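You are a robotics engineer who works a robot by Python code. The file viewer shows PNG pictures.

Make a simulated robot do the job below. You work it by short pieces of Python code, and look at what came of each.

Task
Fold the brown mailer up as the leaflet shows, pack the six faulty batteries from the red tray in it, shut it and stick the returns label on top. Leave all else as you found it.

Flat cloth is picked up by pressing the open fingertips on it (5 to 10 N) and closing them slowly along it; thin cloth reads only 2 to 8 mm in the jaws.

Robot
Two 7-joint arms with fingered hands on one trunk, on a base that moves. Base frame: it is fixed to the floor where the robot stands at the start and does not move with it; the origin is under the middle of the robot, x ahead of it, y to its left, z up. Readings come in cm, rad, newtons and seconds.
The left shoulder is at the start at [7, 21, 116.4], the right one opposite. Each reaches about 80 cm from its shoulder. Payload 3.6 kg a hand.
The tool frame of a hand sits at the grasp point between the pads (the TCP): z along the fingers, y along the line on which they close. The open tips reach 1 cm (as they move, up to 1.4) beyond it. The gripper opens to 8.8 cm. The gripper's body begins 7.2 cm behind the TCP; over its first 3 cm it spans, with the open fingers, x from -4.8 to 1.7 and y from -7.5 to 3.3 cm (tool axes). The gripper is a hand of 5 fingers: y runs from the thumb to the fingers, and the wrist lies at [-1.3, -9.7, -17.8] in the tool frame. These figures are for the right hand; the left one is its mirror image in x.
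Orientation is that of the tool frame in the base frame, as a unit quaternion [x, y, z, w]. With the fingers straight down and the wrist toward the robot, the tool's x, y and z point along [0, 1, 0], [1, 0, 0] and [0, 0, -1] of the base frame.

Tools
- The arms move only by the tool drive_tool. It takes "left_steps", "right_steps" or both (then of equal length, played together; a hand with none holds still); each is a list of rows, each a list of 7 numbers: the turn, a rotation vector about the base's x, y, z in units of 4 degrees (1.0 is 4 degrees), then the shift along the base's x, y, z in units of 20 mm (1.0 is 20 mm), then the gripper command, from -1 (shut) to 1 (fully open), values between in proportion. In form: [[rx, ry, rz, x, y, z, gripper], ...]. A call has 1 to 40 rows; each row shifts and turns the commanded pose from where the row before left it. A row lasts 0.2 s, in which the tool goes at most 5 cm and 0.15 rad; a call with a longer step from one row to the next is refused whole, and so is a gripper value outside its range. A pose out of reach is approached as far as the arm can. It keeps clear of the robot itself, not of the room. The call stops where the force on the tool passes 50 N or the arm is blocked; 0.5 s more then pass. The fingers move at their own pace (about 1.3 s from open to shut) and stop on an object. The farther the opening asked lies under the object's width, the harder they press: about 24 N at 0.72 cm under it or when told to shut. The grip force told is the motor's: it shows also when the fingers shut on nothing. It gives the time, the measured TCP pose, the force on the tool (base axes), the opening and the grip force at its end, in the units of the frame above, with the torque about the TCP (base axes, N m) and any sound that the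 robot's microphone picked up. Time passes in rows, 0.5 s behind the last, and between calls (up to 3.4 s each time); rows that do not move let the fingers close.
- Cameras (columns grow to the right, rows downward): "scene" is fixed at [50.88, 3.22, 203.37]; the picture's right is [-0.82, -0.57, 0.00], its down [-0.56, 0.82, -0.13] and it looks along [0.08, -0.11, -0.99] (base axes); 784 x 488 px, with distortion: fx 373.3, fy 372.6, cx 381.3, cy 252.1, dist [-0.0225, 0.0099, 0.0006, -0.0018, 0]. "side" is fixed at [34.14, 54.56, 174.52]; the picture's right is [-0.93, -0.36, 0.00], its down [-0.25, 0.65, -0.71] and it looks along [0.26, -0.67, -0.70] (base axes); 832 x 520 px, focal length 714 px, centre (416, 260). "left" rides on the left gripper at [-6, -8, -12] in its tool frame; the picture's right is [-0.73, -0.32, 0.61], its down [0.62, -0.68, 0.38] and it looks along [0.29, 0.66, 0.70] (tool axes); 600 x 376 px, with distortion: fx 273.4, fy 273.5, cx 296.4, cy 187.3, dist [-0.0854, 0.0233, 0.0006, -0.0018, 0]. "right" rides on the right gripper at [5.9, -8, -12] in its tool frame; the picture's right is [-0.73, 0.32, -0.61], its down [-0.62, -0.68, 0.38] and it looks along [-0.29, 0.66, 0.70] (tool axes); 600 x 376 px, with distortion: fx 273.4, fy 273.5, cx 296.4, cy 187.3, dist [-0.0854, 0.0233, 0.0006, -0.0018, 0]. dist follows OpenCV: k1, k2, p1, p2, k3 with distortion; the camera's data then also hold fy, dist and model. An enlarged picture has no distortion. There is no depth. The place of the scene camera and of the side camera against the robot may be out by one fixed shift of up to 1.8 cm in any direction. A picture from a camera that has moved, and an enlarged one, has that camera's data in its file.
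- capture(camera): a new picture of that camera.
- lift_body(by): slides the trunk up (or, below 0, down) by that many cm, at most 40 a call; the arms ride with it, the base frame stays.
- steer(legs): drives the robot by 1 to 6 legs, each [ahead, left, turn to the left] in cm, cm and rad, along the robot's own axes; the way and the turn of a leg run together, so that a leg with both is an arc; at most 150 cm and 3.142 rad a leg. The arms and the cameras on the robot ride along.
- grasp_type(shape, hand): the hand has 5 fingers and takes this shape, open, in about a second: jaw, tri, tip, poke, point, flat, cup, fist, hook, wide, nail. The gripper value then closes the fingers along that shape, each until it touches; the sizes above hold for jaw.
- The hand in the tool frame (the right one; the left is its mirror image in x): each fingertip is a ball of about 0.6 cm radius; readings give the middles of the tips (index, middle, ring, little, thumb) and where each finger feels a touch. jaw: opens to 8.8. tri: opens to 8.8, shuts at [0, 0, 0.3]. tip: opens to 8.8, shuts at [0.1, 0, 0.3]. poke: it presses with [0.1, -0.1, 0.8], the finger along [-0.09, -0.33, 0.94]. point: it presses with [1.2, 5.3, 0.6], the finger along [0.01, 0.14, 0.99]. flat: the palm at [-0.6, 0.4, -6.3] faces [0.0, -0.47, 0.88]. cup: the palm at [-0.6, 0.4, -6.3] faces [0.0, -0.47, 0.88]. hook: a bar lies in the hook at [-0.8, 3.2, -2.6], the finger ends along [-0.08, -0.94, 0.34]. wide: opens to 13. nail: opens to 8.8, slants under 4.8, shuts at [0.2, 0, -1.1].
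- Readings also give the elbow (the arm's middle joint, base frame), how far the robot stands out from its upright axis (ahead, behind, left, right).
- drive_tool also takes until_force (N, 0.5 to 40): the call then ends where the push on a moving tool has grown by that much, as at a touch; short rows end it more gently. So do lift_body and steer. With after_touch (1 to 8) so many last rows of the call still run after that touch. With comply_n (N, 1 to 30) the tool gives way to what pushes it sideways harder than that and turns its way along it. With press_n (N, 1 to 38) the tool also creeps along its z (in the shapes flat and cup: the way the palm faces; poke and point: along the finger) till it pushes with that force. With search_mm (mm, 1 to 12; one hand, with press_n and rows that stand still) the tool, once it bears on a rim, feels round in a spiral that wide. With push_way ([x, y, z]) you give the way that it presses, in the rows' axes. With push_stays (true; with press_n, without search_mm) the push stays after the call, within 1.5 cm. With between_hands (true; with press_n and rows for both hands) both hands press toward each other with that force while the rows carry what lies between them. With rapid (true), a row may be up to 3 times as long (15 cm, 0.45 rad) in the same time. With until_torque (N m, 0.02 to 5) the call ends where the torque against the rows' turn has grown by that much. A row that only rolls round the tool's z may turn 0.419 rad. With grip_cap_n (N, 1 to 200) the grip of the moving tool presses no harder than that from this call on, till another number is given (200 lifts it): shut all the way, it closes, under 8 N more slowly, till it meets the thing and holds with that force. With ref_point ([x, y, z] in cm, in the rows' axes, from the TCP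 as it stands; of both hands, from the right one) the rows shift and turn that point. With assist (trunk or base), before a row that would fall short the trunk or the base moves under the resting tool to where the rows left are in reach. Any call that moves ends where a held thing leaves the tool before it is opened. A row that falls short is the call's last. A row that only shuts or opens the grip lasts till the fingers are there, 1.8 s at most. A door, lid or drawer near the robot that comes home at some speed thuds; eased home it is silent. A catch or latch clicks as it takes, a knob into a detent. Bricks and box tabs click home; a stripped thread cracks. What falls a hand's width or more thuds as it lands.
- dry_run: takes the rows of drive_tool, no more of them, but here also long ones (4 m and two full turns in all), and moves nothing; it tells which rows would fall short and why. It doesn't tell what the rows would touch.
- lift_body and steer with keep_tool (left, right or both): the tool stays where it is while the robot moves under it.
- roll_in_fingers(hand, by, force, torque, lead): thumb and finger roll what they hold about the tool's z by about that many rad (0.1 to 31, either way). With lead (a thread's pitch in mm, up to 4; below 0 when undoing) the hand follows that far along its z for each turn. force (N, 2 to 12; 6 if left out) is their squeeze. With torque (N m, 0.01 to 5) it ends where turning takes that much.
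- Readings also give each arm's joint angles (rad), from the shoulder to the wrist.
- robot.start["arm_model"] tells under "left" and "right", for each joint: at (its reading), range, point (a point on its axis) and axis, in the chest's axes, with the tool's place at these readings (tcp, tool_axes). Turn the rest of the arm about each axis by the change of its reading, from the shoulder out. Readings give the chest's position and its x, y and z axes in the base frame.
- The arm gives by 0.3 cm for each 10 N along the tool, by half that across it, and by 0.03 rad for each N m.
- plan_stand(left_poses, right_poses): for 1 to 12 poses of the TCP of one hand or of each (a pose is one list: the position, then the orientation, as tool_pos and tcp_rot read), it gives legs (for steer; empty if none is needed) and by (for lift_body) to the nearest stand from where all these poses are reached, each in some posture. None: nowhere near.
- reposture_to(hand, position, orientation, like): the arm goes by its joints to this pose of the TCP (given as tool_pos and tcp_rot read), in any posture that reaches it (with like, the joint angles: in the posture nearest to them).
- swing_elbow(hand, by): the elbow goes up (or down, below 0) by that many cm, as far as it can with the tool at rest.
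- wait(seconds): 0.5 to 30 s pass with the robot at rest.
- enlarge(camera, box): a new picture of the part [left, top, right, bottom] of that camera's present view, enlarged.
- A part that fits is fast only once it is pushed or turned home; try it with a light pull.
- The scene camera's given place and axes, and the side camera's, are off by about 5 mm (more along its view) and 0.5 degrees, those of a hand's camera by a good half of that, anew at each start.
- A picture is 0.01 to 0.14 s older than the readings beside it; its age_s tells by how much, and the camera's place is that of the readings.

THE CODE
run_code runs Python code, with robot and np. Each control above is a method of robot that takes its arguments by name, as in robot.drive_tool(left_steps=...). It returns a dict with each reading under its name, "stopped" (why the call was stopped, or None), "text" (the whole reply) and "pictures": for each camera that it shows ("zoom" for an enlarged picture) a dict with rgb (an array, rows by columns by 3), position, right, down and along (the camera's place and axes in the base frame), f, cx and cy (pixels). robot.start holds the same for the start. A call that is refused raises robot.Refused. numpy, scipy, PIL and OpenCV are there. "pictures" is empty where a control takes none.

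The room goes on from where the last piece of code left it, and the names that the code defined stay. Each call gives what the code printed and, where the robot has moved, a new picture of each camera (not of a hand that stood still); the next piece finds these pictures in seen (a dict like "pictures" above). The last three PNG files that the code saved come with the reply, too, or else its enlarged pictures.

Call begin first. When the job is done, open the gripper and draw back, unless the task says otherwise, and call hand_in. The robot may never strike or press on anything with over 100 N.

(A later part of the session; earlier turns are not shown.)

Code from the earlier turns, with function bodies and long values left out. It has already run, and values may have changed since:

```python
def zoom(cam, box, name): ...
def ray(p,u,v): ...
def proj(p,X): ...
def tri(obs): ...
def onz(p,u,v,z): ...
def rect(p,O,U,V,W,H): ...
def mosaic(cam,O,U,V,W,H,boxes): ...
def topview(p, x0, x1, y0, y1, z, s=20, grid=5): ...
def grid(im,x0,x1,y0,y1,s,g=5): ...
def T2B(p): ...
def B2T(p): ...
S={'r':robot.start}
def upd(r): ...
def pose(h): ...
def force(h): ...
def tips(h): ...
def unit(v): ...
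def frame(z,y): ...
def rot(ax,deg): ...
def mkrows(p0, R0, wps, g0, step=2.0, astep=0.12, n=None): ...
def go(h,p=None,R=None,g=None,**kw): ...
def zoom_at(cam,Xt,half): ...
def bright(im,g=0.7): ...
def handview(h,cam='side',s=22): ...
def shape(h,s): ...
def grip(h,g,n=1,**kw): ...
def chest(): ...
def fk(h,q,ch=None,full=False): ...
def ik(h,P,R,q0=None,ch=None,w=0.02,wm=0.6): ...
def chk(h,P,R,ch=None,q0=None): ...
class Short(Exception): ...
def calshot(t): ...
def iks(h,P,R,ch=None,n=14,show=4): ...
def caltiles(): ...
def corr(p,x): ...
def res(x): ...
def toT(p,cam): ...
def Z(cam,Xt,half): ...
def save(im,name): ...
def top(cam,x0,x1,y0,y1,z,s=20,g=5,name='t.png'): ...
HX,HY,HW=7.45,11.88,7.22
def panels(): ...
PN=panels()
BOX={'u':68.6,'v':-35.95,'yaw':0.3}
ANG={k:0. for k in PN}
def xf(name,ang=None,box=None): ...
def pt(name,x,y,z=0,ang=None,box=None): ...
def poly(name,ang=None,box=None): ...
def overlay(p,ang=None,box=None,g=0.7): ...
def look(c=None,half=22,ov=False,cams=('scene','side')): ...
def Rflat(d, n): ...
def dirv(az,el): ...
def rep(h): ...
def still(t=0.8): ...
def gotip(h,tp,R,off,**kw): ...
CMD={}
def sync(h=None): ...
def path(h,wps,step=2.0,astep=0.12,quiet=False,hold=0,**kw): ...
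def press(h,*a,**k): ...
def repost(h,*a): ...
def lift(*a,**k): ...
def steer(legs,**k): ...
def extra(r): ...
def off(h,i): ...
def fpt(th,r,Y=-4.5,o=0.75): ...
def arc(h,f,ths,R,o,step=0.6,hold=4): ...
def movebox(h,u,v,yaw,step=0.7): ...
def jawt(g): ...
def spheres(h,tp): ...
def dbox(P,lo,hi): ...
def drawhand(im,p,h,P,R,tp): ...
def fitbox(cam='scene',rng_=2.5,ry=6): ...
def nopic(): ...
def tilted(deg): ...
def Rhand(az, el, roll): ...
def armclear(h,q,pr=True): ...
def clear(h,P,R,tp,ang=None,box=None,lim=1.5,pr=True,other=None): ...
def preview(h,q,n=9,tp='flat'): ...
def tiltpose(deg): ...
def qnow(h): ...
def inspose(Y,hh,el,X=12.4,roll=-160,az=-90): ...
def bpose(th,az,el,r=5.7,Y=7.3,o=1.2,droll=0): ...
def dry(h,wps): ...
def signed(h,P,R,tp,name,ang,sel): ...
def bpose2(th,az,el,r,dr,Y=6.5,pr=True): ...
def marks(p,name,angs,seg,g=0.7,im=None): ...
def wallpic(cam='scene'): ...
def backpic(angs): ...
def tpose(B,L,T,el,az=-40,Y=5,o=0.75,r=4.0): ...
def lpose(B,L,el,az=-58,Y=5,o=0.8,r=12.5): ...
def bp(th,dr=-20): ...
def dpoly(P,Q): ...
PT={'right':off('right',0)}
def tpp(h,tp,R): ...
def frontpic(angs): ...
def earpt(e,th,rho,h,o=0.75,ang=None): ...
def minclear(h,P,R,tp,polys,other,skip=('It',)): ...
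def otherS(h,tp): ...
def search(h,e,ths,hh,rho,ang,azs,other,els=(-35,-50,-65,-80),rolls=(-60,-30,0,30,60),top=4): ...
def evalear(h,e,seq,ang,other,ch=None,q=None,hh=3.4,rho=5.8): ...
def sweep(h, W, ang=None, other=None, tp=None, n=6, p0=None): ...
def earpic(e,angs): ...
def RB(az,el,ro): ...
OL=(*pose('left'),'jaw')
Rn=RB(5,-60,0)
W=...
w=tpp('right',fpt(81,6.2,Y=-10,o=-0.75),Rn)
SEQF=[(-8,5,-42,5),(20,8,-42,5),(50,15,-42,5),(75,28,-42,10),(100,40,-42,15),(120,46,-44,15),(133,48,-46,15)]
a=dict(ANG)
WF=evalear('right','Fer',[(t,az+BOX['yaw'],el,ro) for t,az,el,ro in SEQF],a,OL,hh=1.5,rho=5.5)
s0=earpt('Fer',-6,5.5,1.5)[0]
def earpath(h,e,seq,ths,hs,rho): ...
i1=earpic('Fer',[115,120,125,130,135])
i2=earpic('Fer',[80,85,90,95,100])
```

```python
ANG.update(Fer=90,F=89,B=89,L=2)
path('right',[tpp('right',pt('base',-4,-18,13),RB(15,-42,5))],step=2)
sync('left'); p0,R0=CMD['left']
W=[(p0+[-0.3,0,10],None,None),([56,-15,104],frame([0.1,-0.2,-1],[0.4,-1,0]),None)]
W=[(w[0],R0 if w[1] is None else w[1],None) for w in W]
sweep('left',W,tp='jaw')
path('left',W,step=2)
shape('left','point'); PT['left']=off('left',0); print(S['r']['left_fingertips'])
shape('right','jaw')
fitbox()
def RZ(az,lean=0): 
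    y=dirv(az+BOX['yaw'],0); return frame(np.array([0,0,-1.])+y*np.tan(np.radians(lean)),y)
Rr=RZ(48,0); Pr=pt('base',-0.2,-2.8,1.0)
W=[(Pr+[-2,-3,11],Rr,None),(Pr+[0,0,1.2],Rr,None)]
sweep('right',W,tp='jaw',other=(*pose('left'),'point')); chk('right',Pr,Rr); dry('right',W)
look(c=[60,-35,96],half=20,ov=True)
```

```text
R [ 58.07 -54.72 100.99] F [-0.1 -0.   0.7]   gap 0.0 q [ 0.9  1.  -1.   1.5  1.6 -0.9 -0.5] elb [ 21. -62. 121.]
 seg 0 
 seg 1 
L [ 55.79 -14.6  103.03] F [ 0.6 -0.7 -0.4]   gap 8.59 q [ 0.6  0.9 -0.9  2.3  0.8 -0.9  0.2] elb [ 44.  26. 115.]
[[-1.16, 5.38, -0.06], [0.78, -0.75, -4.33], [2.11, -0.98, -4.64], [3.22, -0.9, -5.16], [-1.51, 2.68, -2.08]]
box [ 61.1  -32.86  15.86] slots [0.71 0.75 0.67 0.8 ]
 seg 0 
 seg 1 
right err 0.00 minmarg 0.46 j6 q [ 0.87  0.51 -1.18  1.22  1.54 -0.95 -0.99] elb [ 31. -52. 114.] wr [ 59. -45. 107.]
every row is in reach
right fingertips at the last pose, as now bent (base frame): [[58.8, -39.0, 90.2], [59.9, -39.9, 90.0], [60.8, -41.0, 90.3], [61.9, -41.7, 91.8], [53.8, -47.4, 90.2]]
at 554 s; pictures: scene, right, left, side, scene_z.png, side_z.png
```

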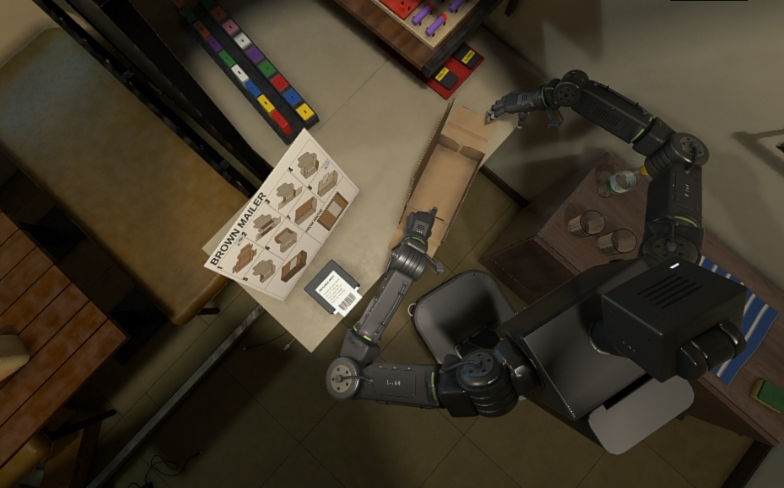

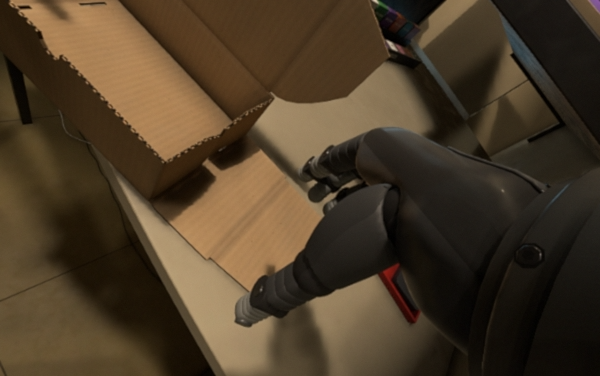

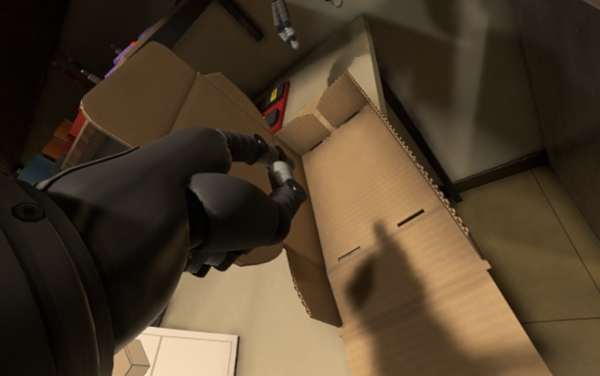

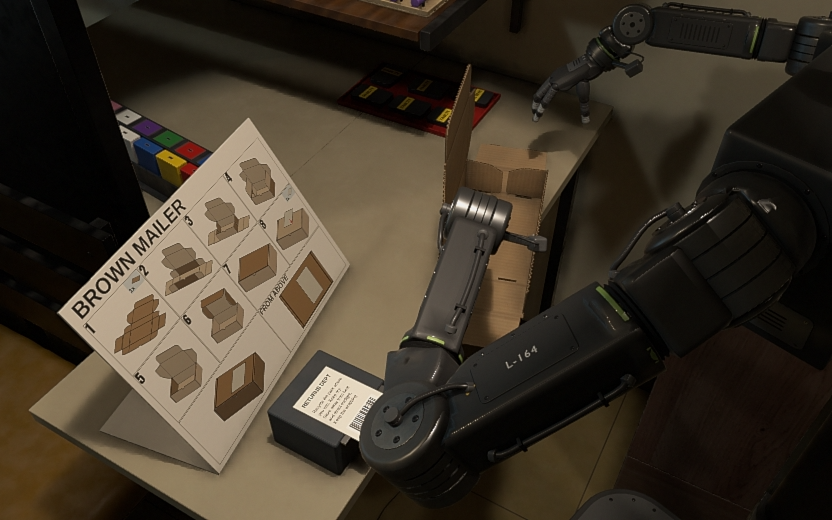

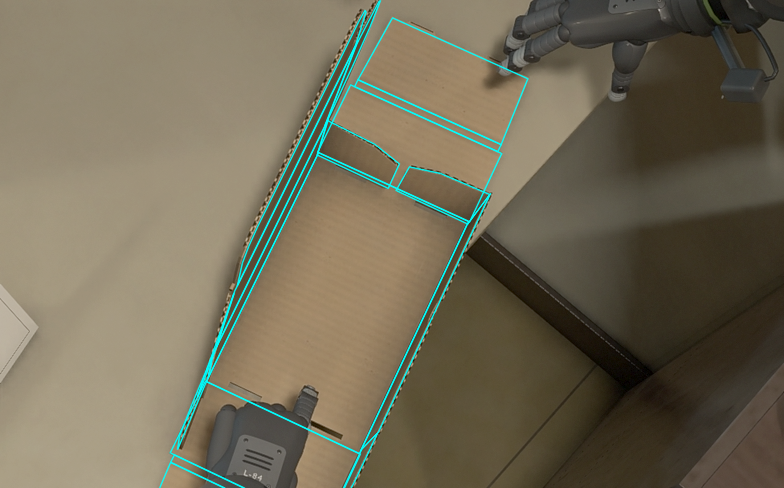

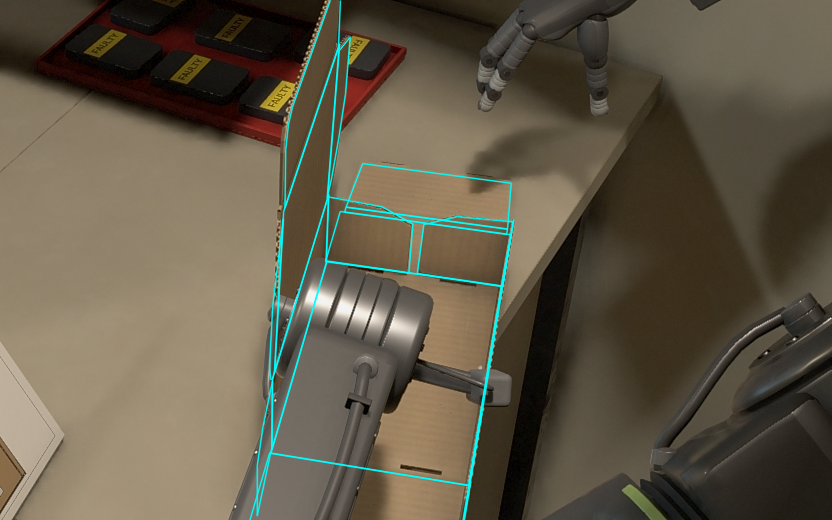

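```python
path('right',W,step=2)
go('right',Pr-[0,0,0.8],step=0.2,until_force=3)
press('right',20,rows=6)
fitbox()
TPT=np.array(S['r']['left_fingertips'])*[-1,1,1]
OR=(*pose('right'),'jaw')
ANG.update(B=88,L=0,Bel=8,Dl=6,F=88)
Y_=BOX['yaw']
print('Bel'); evalear('left','Bel',[(t,az+Y_,el,ro) for t,az,el,ro in [(0,-50,-47,-35),(20,-50,-47,-35),(60,-50,-47,-35),(95,-55,-45,-35),(133,-60,-45,-35)]],ANG,OR,hh=2.8,rho=5.8)
a=dict(ANG); a['Bel']=91
print('Fel'); evalear('left','Fel',[(t,az+Y_,el,ro) for t,az,el,ro in [(-8,-45,-55,-5),(20,-45,-55,-5),(60,-50,-50,-5),(95,-58,-47,-15),(133,-64,-45,-15)]],a,OR,hh=2.2,rho=5.5)
nopic()
```

```text
R [ 61.83 -35.6   90.42] F [-0.2 -0.   0.4]   gap 8.53 q [ 0.9  0.5 -1.2  1.3  1.5 -1.  -1. ] elb [ 31. -53. 114.]
STOPPED: stopped in row 8 (right hand): the force on the tool changed by as much as was asked; the commanded pose now l
R [ 61.83 -35.56  89.25] F [-0.3 -1.   0.4]   touch M gap 8.53 q [ 0.9  0.5 -1.2  1.2  1.5 -1.  -1. ] elb [ 31. -52. 114.]
R [ 61.89 -35.55  89.12] F [-3.9 -3.  21.8]  mean [-2.29 -1.84 16.09]  touch MT gap 8.53 q [ 0.8  0.5 -1.1  1.2  1.5 -1.  -1. ] elb [ 31. -52. 113.]
box [ 61.18 -32.85  16.15] slots [0.   0.69 0.48 0.91]
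Bel
0 err 0.0 marg 0.35 j6    Bel:-0.2/It
20 err 0.0 marg 0.32 j6    Bel:-0.2/It
60 err 0.0 marg 0.30 j6    Bel:-0.1/It
95 err 0.0 marg 0.34 j6    Bel:0.0/It
133 err 0.0 marg 0.39 j6    Bel:0.1/It
Fel
-8 err 0.0 marg 0.17 j6    Fel:-0.7/I
20 err 0.0 marg 0.23 j6    Fel:-0.6/I
60 err 0.0 marg 0.30 j3    Fel:-0.1/I
95 err 0.0 marg 0.34 j3    Fel:0.0/It
133 err 0.0 marg 0.35 j3    Fel:-0.1/It
at 562 s; pictures: scene, right, side, n.png
```

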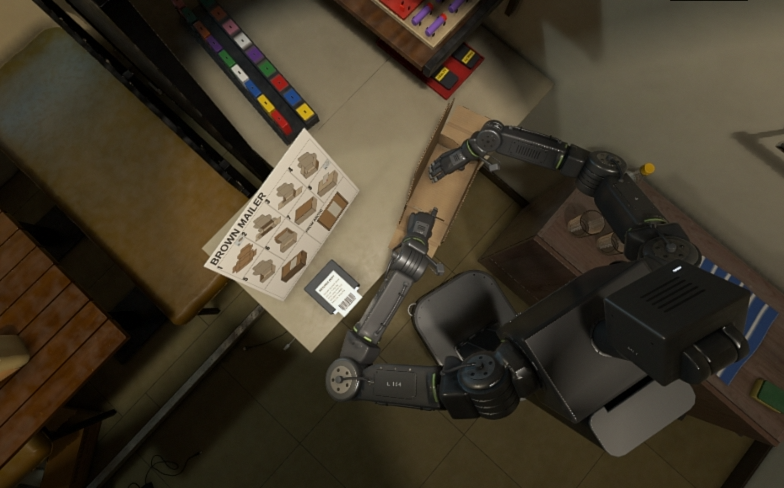

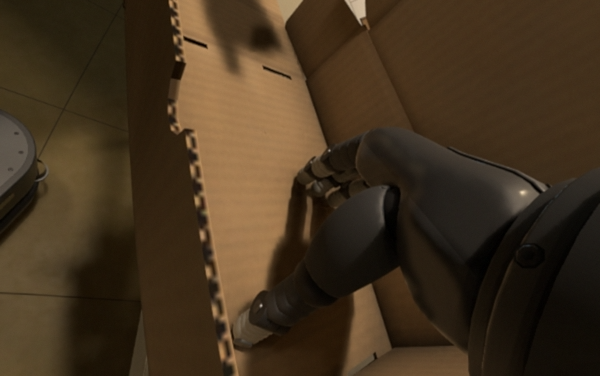

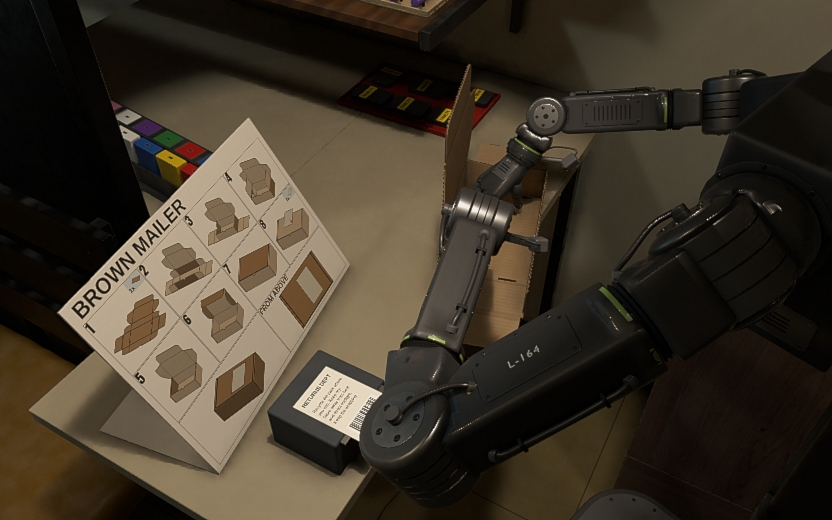

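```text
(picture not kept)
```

```python
still(0.5); rep('right'); rep('left'); fitbox()
PT['left']=off('left',0); TPT=np.array(S['r']['left_fingertips'])*[-1,1,1]; print(PT['left'])
OR=(*pose('right'),'jaw')
SEQB=[(0,-48,-47,-35),(60,-50,-47,-35),(95,-55,-45,-35),(135,-60,-45,-35)]
Re=RB(-48,-47,-35); s0=earpt('Bel',1,6.1,3.0)[0]; ey=rot([0,0,1],BOX['yaw'])@[0,1,0]
W=[tpp('left',pt('base',5,25,12),Re),tpp('left',s0+ey*5+[0,0,1],Re),tpp('left',s0,Re)]
sweep('left',W,other=OR); dry('left',W)
path('left',W[:2],step=2)
p=Z('scene',pt('base',4,15,4),8)
save(marks(p,'Bel',[0,5,10,15,20],('Bel',(HX+7,11.8),(HX+6.7,16))),'w.png')
```

```text
R [ 61.91 -35.53  89.14] F [-4.  -4.2 21.2]  mean [-3.75 -3.23 21.25]  touch MT gap 8.33 q [ 0.8  0.5 -1.1  1.2  1.5 -1.  -1. ] elb [ 31. -52. 113.]
L [ 55.73 -14.54 102.88] F [-0.9  0.3  0.4]  mean [-0.17  0.17 -0.06]  gap 0.0 q [ 0.6  1.  -0.9  2.3  0.8 -0.9  0.3] elb [ 44.  26. 116.]
box [ 61.18 -32.85  16.06] slots [0.   0.69 0.48 0.91]
[-1.24  5.24  0.03]
 seg 0 
 seg 1 
 seg 2 Bel:-0.2/Tt
every row is in reach
left fingertips at the last pose, as now bent (base frame): [[61.7, -21.7, 89.8], [57.7, -16.6, 94.3], [57.9, -15.2, 94.2], [58.2, -14.2, 94.1], [59.7, -20.4, 92.4]]
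L [57.61 -6.52 91.03] F [0.5 0.4 0.6]   gap 0.0 q [ 0.1  0.9 -0.7  2.1  0.5 -0.9  1.2] elb [ 37.  28. 112.]
at 566 s; pictures: scene, right, left, side, w.png
```

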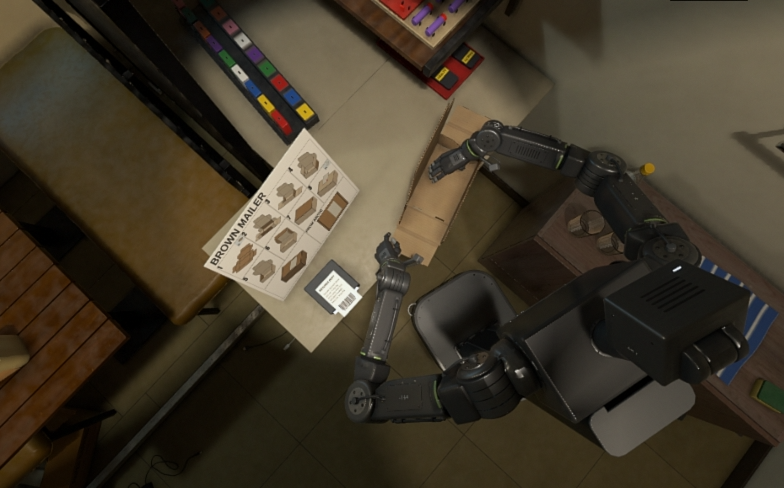

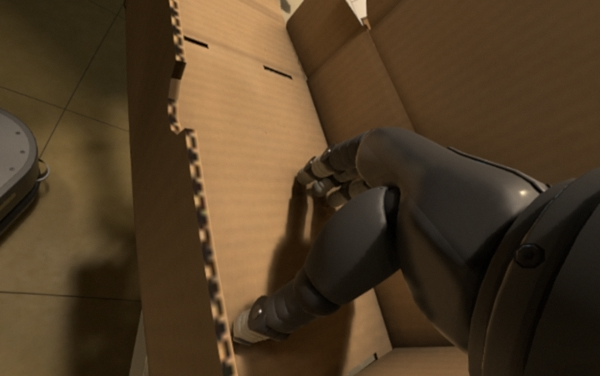

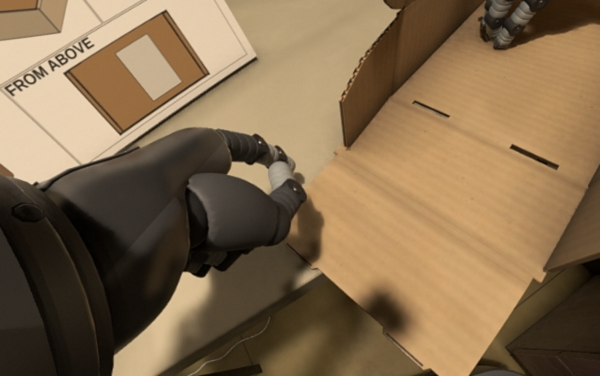

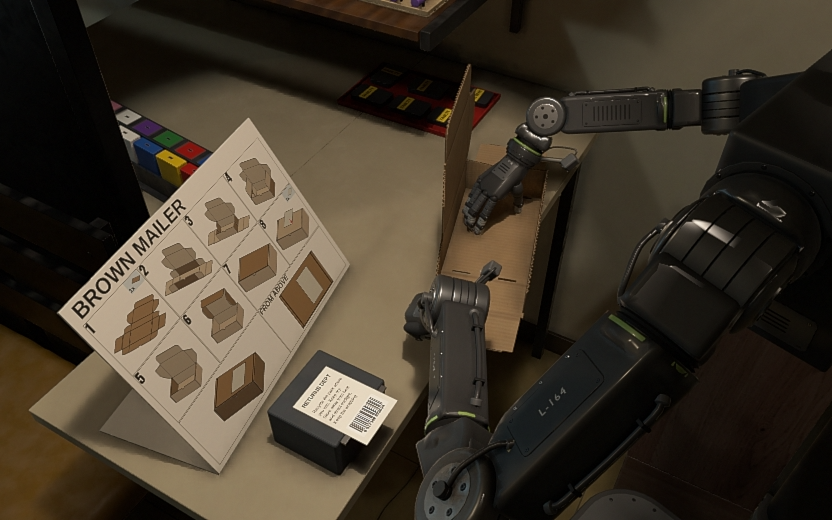

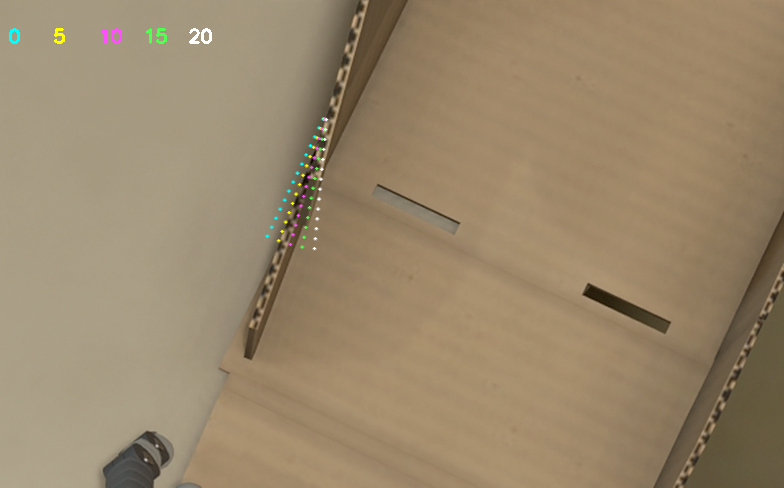

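```python
s0=earpt('Bel',3,6.2,3.0)[0]
path('left',[tpp('left',s0+ey*3+[0,0,0.3],Re),tpp('left',s0,Re)],step=0.8,hold=2)
ANG.update(B=90)
r=path('left',earpath('left','Bel',SEQB,(14,28,42,56,70),(2.8,2.6,2.6,2.8,3.0),5.8),step=0.5,astep=0.06,until_force=4)
if not r['stopped']:
    r=path('left',earpath('left','Bel',SEQB,(85,100,112,123,133),(3.2,3.4,3.4,3.4,3.4),5.6),step=0.5,astep=0.06,until_force=4)
still(); rep('left')
i1=earpic('Bel',[115,120,125,130,135])
if not r['stopped']:
    path('left',earpath('left','Bel',SEQB,(120,105,90,75,55),3.4,5.6),step=0.8,hold=2)
fitbox()
i2=earpic('Bel',[80,85,90,95,100])
save(np.hstack([i1,i2]),'w.png')
```

```text
L [ 58.66 -11.33  90.2 ] F [-0.5  0.7 -0.6]  mean [ 0.16 -0.4  -0.3 ]  gap 0.0 q [ 0.2  0.8 -0.8  2.   0.4 -1.   1.2] elb [ 39.  24. 109.]
L [ 54.28 -15.97  90.2 ] F [ 0.3  1.4 -0.7]   touch I gap 8.04 q [ 0.2  0.6 -0.8  2.   0.3 -1.1  1.2] elb [ 38.  21. 106.]
L [ 56.83 -21.13  90.48] F [-0.5  1.5 -0.6]   touch I gap 8.04 q [ 0.4  0.5 -0.9  1.9  0.4 -1.1  1.1] elb [ 41.  17. 107.]
L [ 56.83 -21.13  90.47] F [-1.2  1.2  0.3]  mean [-0.99  0.74 -0.38]  touch I gap 8.04 q [ 0.4  0.5 -0.9  1.9  0.4 -1.1  1.1] elb [ 41.  17. 107.]
L [ 54.92 -14.86  90.65] F [0.2 0.3 0.4]  mean [-0.24  0.22  0.14]  gap 8.04 q [ 0.2  0.7 -0.8  2.1  0.3 -1.1  1.3] elb [ 38.  22. 107.]
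box [ 61.14 -32.8   16.05] slots [0.   0.93 0.47 0.22]
at 582 s; pictures: scene, right, left, side, w.png
```

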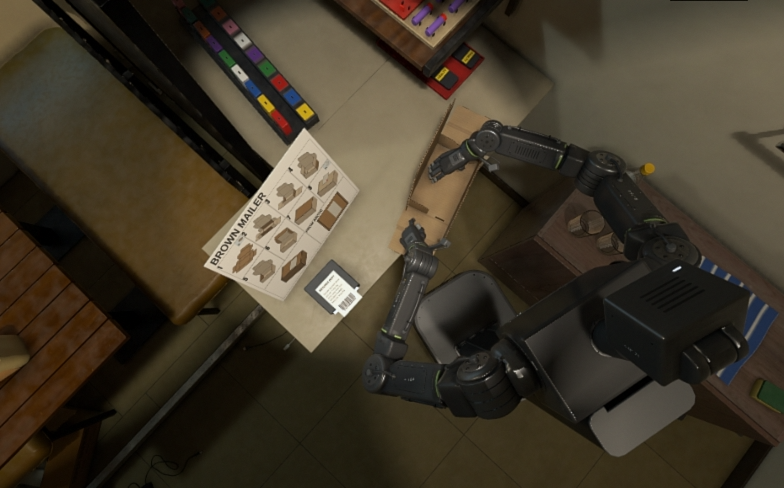

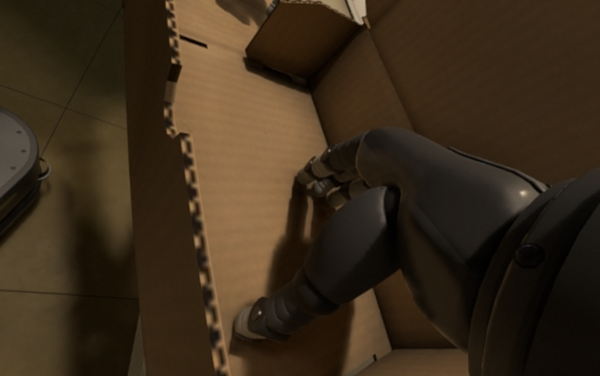

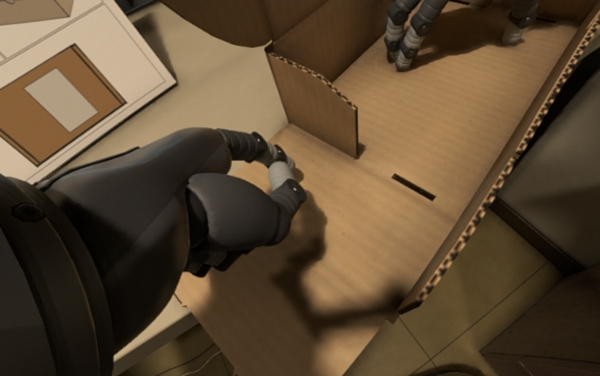

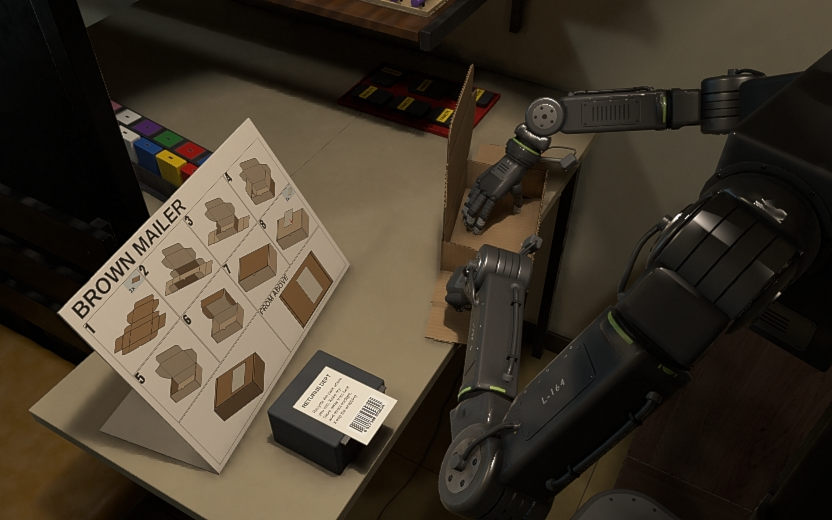

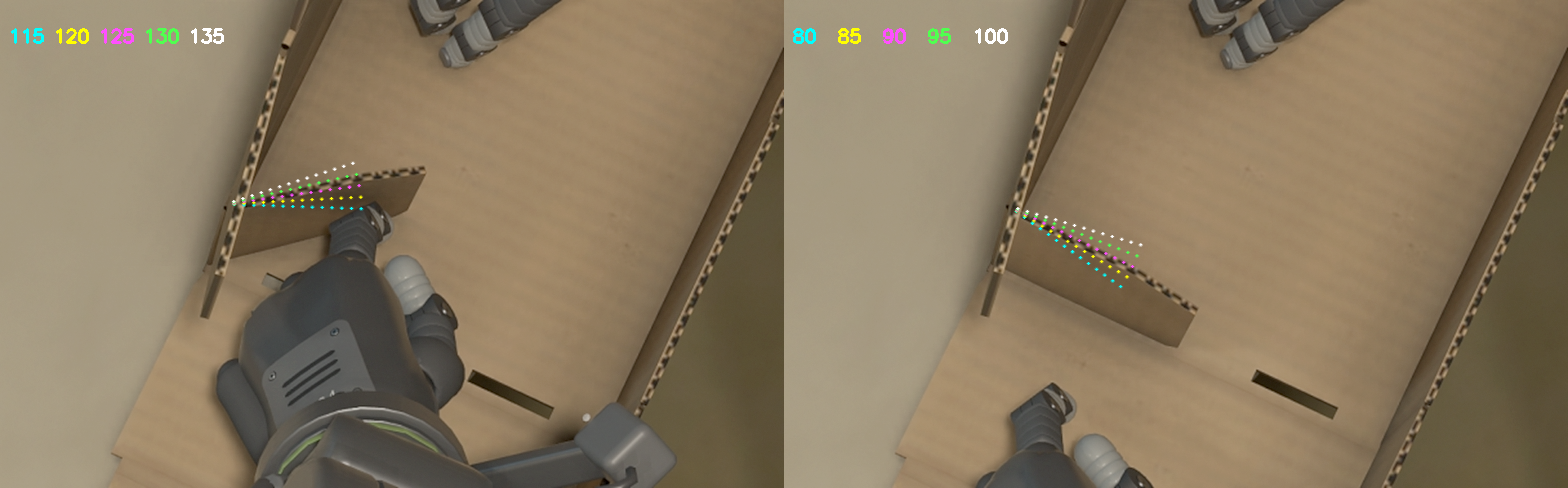

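```python
ANG.update(Bel=89,F=88,B=89,L=1)
Y_=BOX['yaw']
for az,el,ro in [(-45,-40,0),(-50,-42,20),(-55,-35,10),(-40,-45,10)]:
    print(az,el,ro)
    evalear('left','Fel',[(t,az+Y_,el,ro) for t in (-12,10,40)],ANG,OR,hh=2.0,rho=5.5)
SEQL=[(-12,-48,-40,8),(40,-48,-40,0),(75,-52,-42,-10),(100,-58,-45,-15),(135,-64,-45,-15)]
WF=earpath('left','Fel',SEQL,(-12,10,40,75,100,135),(2,2,2,2.5,3,3.8),5.5)
Rs_=RB(-48,-40,8)
W=[tpp('left',pt('base',2,21,11),RB(-52,-45,-25)),tpp('left',pt('base',-10.5,22,10),Rs_),tpp('left',pt('base',-10.8,19,3),Rs_),WF[0]]
sweep('left',W,other=OR); dry('left',W+WF)
```

```text
-45 -40 0
-12 err 0.0 marg 0.26 j4    Fel:-0.2/I
10 err 0.0 marg 0.26 j4    Fel:0.0/It
40 err 0.0 marg 0.30 j6    Fel:0.0/It
-50 -42 20
-12 err 0.0 marg 0.25 j4    Fel:0.0/It
10 err 0.0 marg 0.25 j4    Fel:0.0/It
40 err 0.0 marg 0.24 j6    Fel:0.0/It
-55 -35 10
-12 err 0.0 marg 0.25 j4    Fel:0.0/It
10 err 0.0 marg 0.26 j4    Fel:0.0/It
40 err 0.0 marg 0.31 j4    Fel:0.0/It
-40 -45 10
-12 err 0.0 marg 0.21 j6    Fel:0.0/It
10 err 0.0 marg 0.20 j6    Fel:0.0/It
40 err 0.0 marg 0.16 j6    Fel:-0.0/I
 seg 0 
 seg 1 
 seg 2 
 seg 3 
left hand would fall short: row 2 (row 2: joint 4 at its end (1 is at the shoulder); short by 6.6 cm and 0.314 rad; another posture of the arm reaches the last pose; with assist the robot looks for a place from which the rows are in reach)
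left fingertips at the last pose, as now bent (base frame): [[51.8, -32.7, 90.9], [49.9, -26.7, 95.5], [50.7, -25.6, 95.6], [51.5, -24.9, 95.8], [50.1, -30.8, 93.3]]
at 584 s; pictures: scene, side
```

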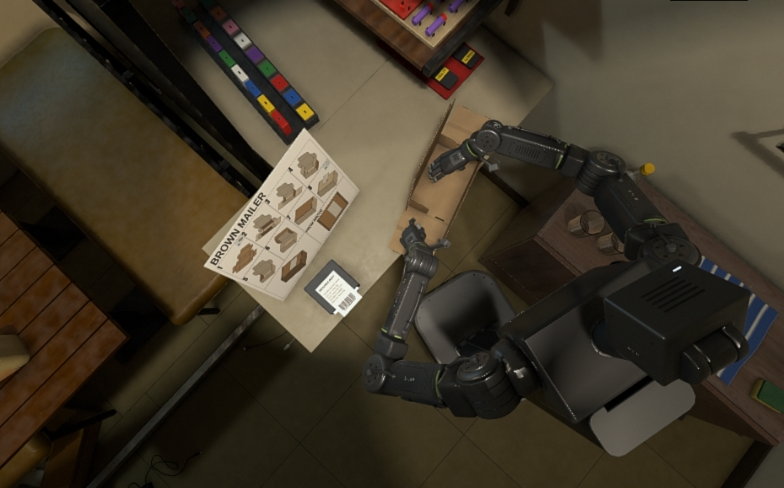

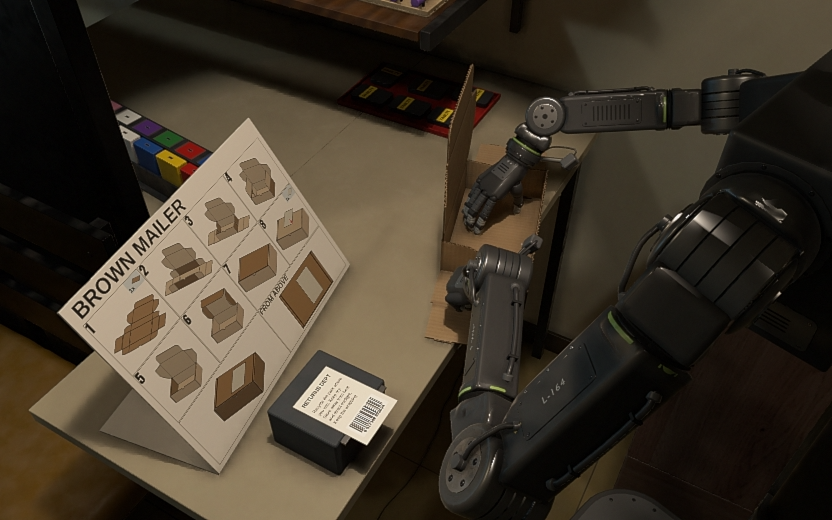

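```python
print(BOX, ANG)
print(PN.keys())
rep('left');rep('right')
```

```text
{'u': np.float64(61.13802805585902), 'v': np.float64(-32.79967135520589), 'yaw': np.float64(16.053976567351686)} {'base': 0.0, 'F': 88, 'B': 89, 'L': 1, 'T': -2, 'Fel': 0.0, 'Bel': 89, 'Dl': 6, 'Sl': 0.0, 'Pl': 0.0, 'Il': 0.0, 'Fer': 90, 'Ber': 91, 'Dr': 0.0, 'Sr': 0.0, 'Pr': 0.0, 'Ir': 0.0}
dict_keys(['base', 'F', 'B', 'L', 'T', 'Fel', 'Bel', 'Dl', 'Sl', 'Pl', 'Il', 'Fer', 'Ber', 'Dr', 'Sr', 'Pr', 'Ir'])
L [ 54.92 -14.86  90.65] F [0.2 0.3 0.4]  mean [-0.24  0.22  0.14]  gap 8.04 q [ 0.2  0.7 -0.8  2.1  0.3 -1.1  1.3] elb [ 38.  22. 107.]
R [ 61.9  -35.46  88.99] F [-2.1  0.1 19.5]  mean [-3.04 -0.97 20.28]  touch MT gap 7.64 q [ 0.8  0.5 -1.1  1.2  1.5 -1.  -1. ] elb [ 31. -52. 114.]
at 584 s; pictures: none, as the robot has not moved
```

```python
look(half=36,ov=True)
```

```text
at 586 s; pictures: scene_z.png, side_z.png
```

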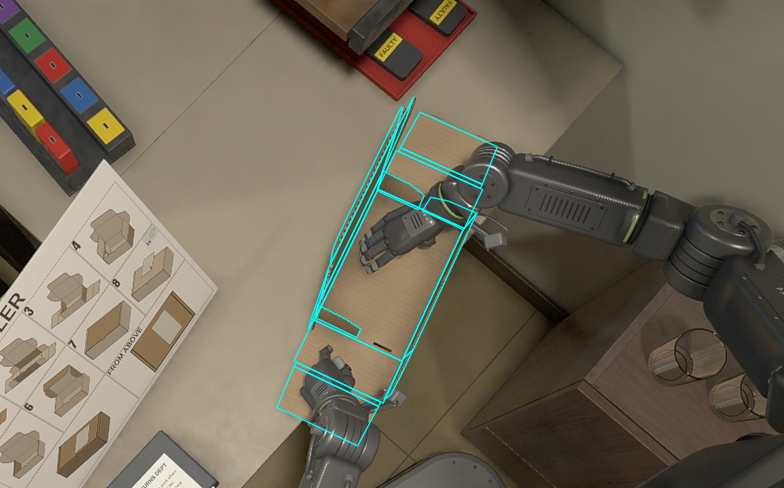

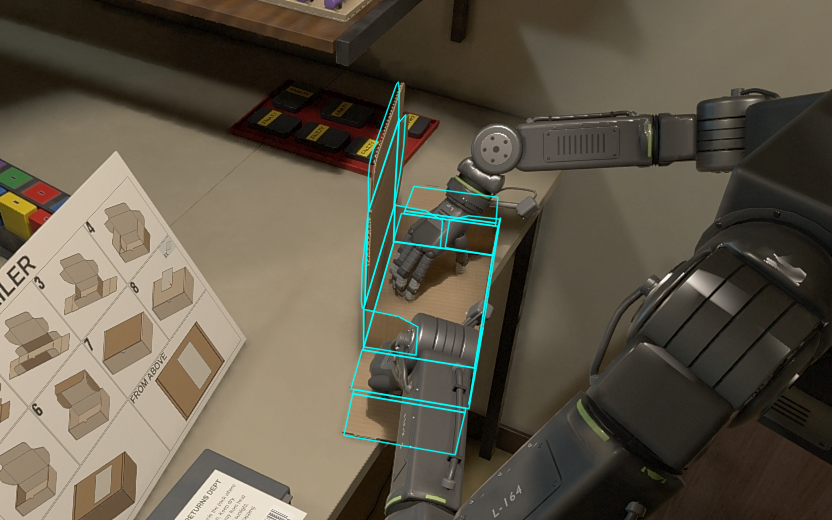

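```python
SEQL=[(-12,-48,-40,8),(40,-48,-40,0),(75,-52,-42,-10),(100,-58,-45,-15),(135,-64,-45,-15)]
WF=earpath('left','Fel',SEQL,(-12,10,40,75,100,135),(2,2,2,2.5,3,3.8),5.5)
sync('left'); P0,R0=CMD['left']
tipnow=P0+R0@PT['left']; Rb,tb=xf('base'); print('tip box',Rb.T@(tipnow-tb))
d=R0@np.array([0,0.14,0.99]); print(np.degrees(np.arctan2(d[1],d[0]))-BOX['yaw'],np.degrees(np.arcsin(d[2])))
Pr,Rr=pose('right'); OTH=(Pr,Rr,'jaw')
Ra=RB(-48,-40,8)
WA=[tpp('left',pt('base',0,16,3.5),R0),tpp('left',pt('base',-3.5,21,3),Ra),tpp('left',pt('base',-9.2,21,2.5),Ra),WF[0]]
sweep('left',WA,other=OTH)
q=qnow('left')
for w in WA+WF[1:]: q=chk('left',w[0],w[1],q0=q)
dry('left',WA+WF[1:])
print(fk('left',qnow('left'),None,True)[2][1])
```

```text
tip box [ 3.17788232 15.53231676  2.25652705]
-116.95910966191715 -66.43820985558897
 seg 0 
 seg 1 
 seg 2 
 seg 3 
left err 0.00 minmarg 0.30 j6 q [ 0.46  0.81 -1.17  2.17  0.28 -1.12  1.58] elb [ 42.  23. 111.] wr [ 46.  -6. 109.]
left err 0.01 minmarg 0.19 j4 q [-0.01  0.76 -0.88  2.33 -0.11 -1.21  0.77] elb [ 33.  25. 108.] wr [ 40.  -3. 108.]
left err 0.00 minmarg 0.14 j4 q [-0.49  0.33 -0.56  2.37 -0.3  -1.13  0.28] elb [ 17.  18. 104.] wr [ 34.  -5. 108.]
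left err 0.00 minmarg 0.25 j4 q [-0.48  0.09 -0.53  2.26 -0.35 -1.12  0.1 ] elb [ 15.  11. 103.] wr [ 35.  -9. 107.]
left err 0.00 minmarg 0.25 j4 q [-0.45  0.07 -0.46  2.26 -0.26 -1.11  0.08] elb [ 15.  11. 103.] wr [ 37.  -8. 107.]
left err 0.00 minmarg 0.30 j6 q [-0.42 -0.04 -0.34  2.21 -0.17 -1.12 -0.01] elb [ 15.   8. 102.] wr [ 40.  -8. 107.]
left err 0.00 minmarg 0.20 j6 q [-0.29 -0.11 -0.27  2.14 -0.05 -1.22  0.  ] elb [ 19.   5. 101.] wr [ 44.  -9. 108.]
left err 0.01 minmarg 0.15 j6 q [ 0.12  0.42 -0.72  2.08  0.2  -1.26  0.67] elb [ 34.  16. 103.] wr [ 47. -10. 109.]
left err 0.00 minmarg 0.29 j6 q [ 0.66  0.61 -1.3   2.02  0.37 -1.12  1.08] elb [ 46.  17. 111.] wr [ 48. -13. 110.]
every row is in reach
left fingertips at the last pose, as now bent (base frame): [[52.0, -33.0, 92.1], [50.0, -27.0, 96.6], [50.8, -25.9, 96.7], [51.5, -25.1, 96.9], [50.3, -31.1, 94.4]]
[ 25.58985115   6.83329185 131.4220805 ]
at 589 s; pictures: scene, side
```

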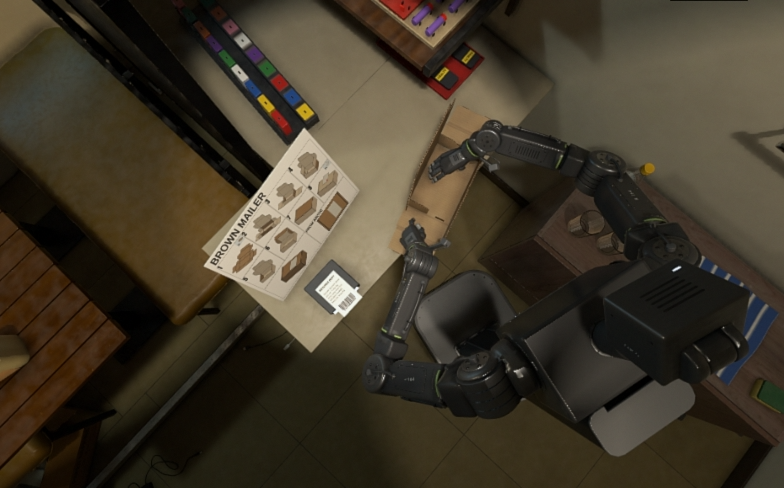

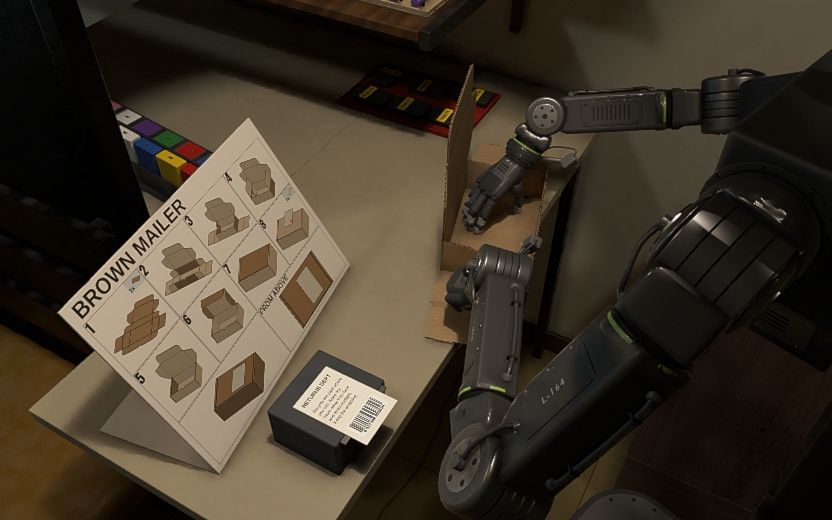

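```python
for w in WA:
    r=path('left',[w],step=1.5,until_force=5)
    if r['stopped']: break
look(pt('base',-5,13,4),half=14,ov=True)
```

```text
L [ 51.95 -15.47  91.89] F [ 0.  -0.1 -0.2]   gap 8.04 q [ 0.2  0.7 -0.8  2.2  0.3 -1.2  1.3] elb [ 37.  22. 107.]
L [48.41 -9.41 90.82] F [-0.1  0.4 -0.9]   gap 8.04 q [ 0.2  0.8 -1.1  2.3 -0.1 -1.2  0.9] elb [ 37.  26. 110.]
L [ 43.11 -10.99  90.47] F [-0.3 -0.3 -0.7]   gap 8.04 q [ 0.1  0.8 -1.2  2.4 -0.3 -1.3  1. ] elb [ 34.  24. 107.]
L [ 44.13 -15.26  89.88] F [0.  0.6 0.6]   gap 8.04 q [ 0.1  0.6 -1.2  2.3 -0.3 -1.4  0.9] elb [ 34.  20. 105.]
at 602 s; pictures: scene, left, side, scene_z.png, side_z.png
```

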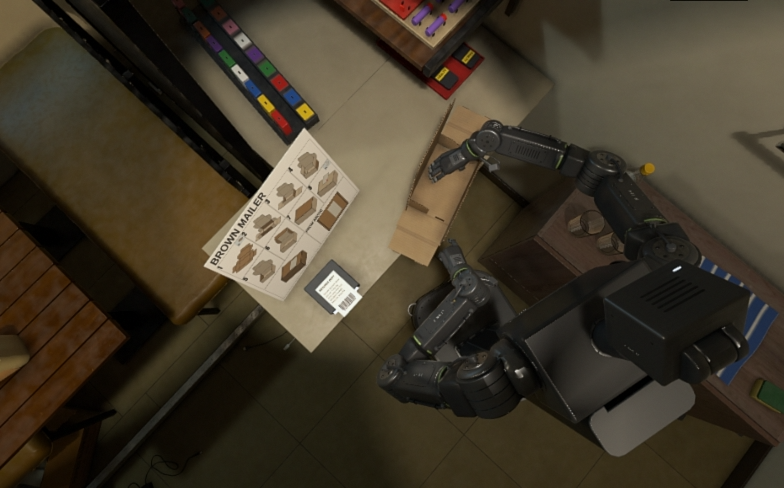

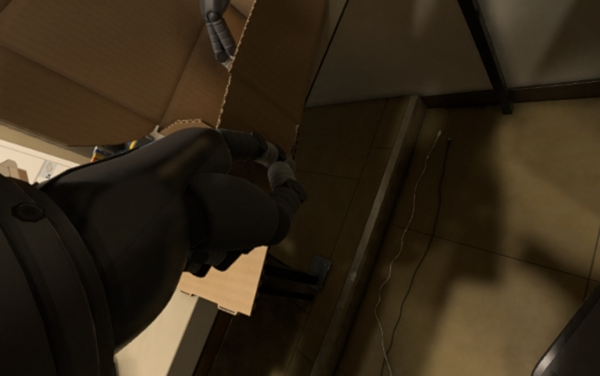

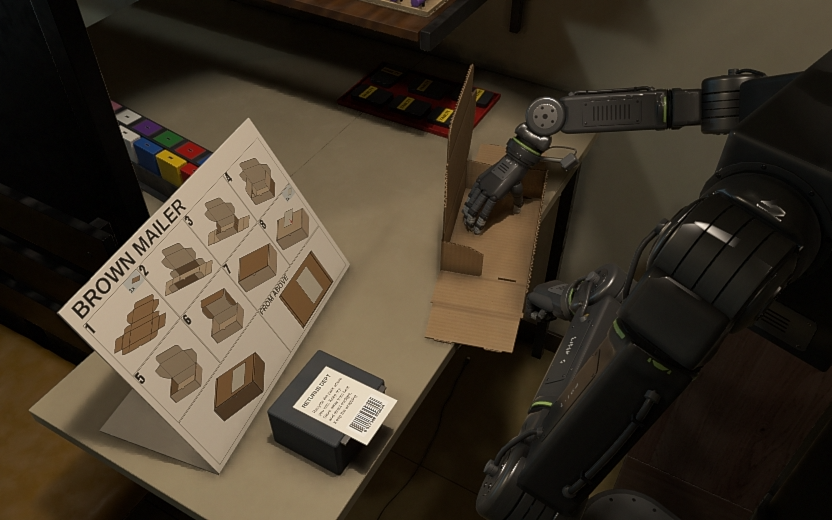

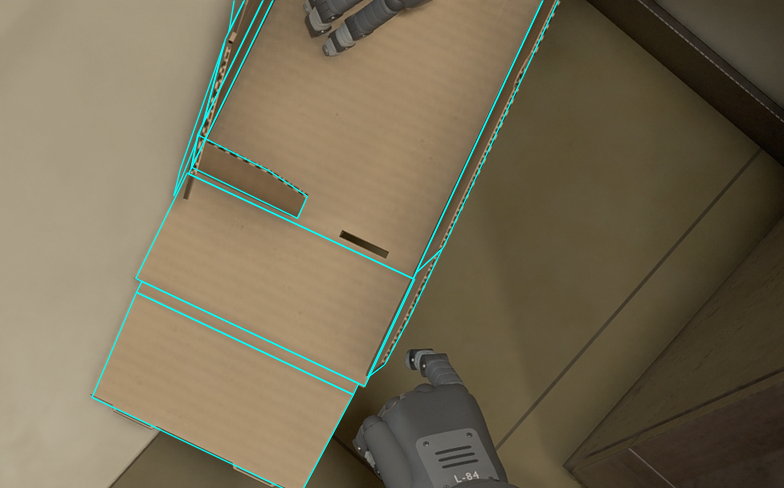

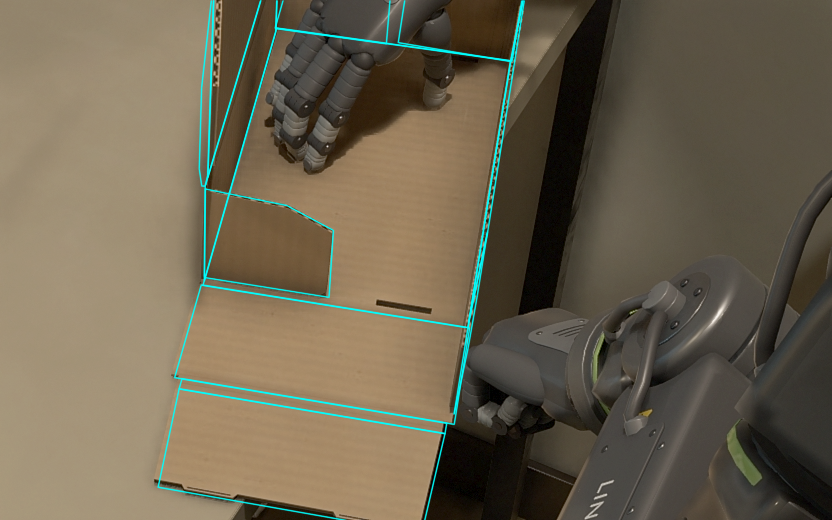

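```python
WF=earpath('left','Fel',SEQL,(10,25,40,58,75,90,105,120,133),(2,2,2,2.2,2.5,2.8,3.1,3.5,3.8),5.5)
for w in WF:
    r=path('left',[w],step=0.8,until_force=4.5)
    if r['stopped']: break
rep('right')
save(earpic('Fel',(110,120,130,140)),'e.png'); look(pt('base',-3,9,4),half=14,ov=True,cams=('side',))
```

```text
L [ 45.8  -14.4   89.84] F [-0.3  1.1  0.6]   touch I gap 0.0 q [ 0.1  0.6 -1.1  2.3 -0.2 -1.3  0.9] elb [ 35.  21. 106.]
L [ 47.19 -14.44  89.77] F [-1.6 -0.2 -0.4]   touch I gap 0.0 q [ 0.1  0.6 -1.1  2.2 -0.2 -1.3  1. ] elb [ 35.  21. 106.]
L [ 48.48 -14.77  89.89] F [-1.5 -0.6  0.5]   touch I gap 0.0 q [ 0.2  0.6 -1.   2.2 -0.1 -1.3  1. ] elb [ 36.  21. 106.]
L [ 49.91 -15.5   90.19] F [-0.8  0.2  0.1]   touch I gap 8.04 q [ 0.2  0.6 -1.   2.2 -0.  -1.2  1. ] elb [ 36.  20. 106.]
L [ 50.94 -16.75  90.45] F [-1.   1.3  0.6]   touch I gap 8.04 q [ 0.2  0.6 -1.   2.1  0.1 -1.2  1. ] elb [ 38.  20. 106.]
L [ 51.74 -17.87  90.87] F [ 0.3  0.8 -0.6]   touch I gap 8.04 q [ 0.3  0.6 -1.   2.1  0.2 -1.2  0.9] elb [ 39.  19. 106.]
L [ 52.34 -19.27  91.37] F [-1.3  2.1 -1.3]   touch I gap 8.04 q [ 0.3  0.6 -1.   2.1  0.3 -1.2  0.9] elb [ 40.  17. 106.]
L [ 52.61 -20.52  91.74] F [0.  1.4 0.3]   touch I gap 8.04 q [ 0.4  0.5 -1.   2.   0.3 -1.2  0.9] elb [ 41.  17. 106.]
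L [ 52.48 -21.47  91.88] F [0.5 1.9 0.3]   touch I gap 8.04 q [ 0.4  0.5 -1.   2.   0.3 -1.2  0.8] elb [ 41.  16. 106.]
R [ 61.8  -35.53  89.16] F [-2.3 -2.2 21.9]   touch MT gap 7.5 q [ 0.8  0.5 -1.1  1.2  1.5 -1.  -1. ] elb [ 31. -52. 114.]
at 615 s; pictures: scene, left, side, e.png, side_z.png
```

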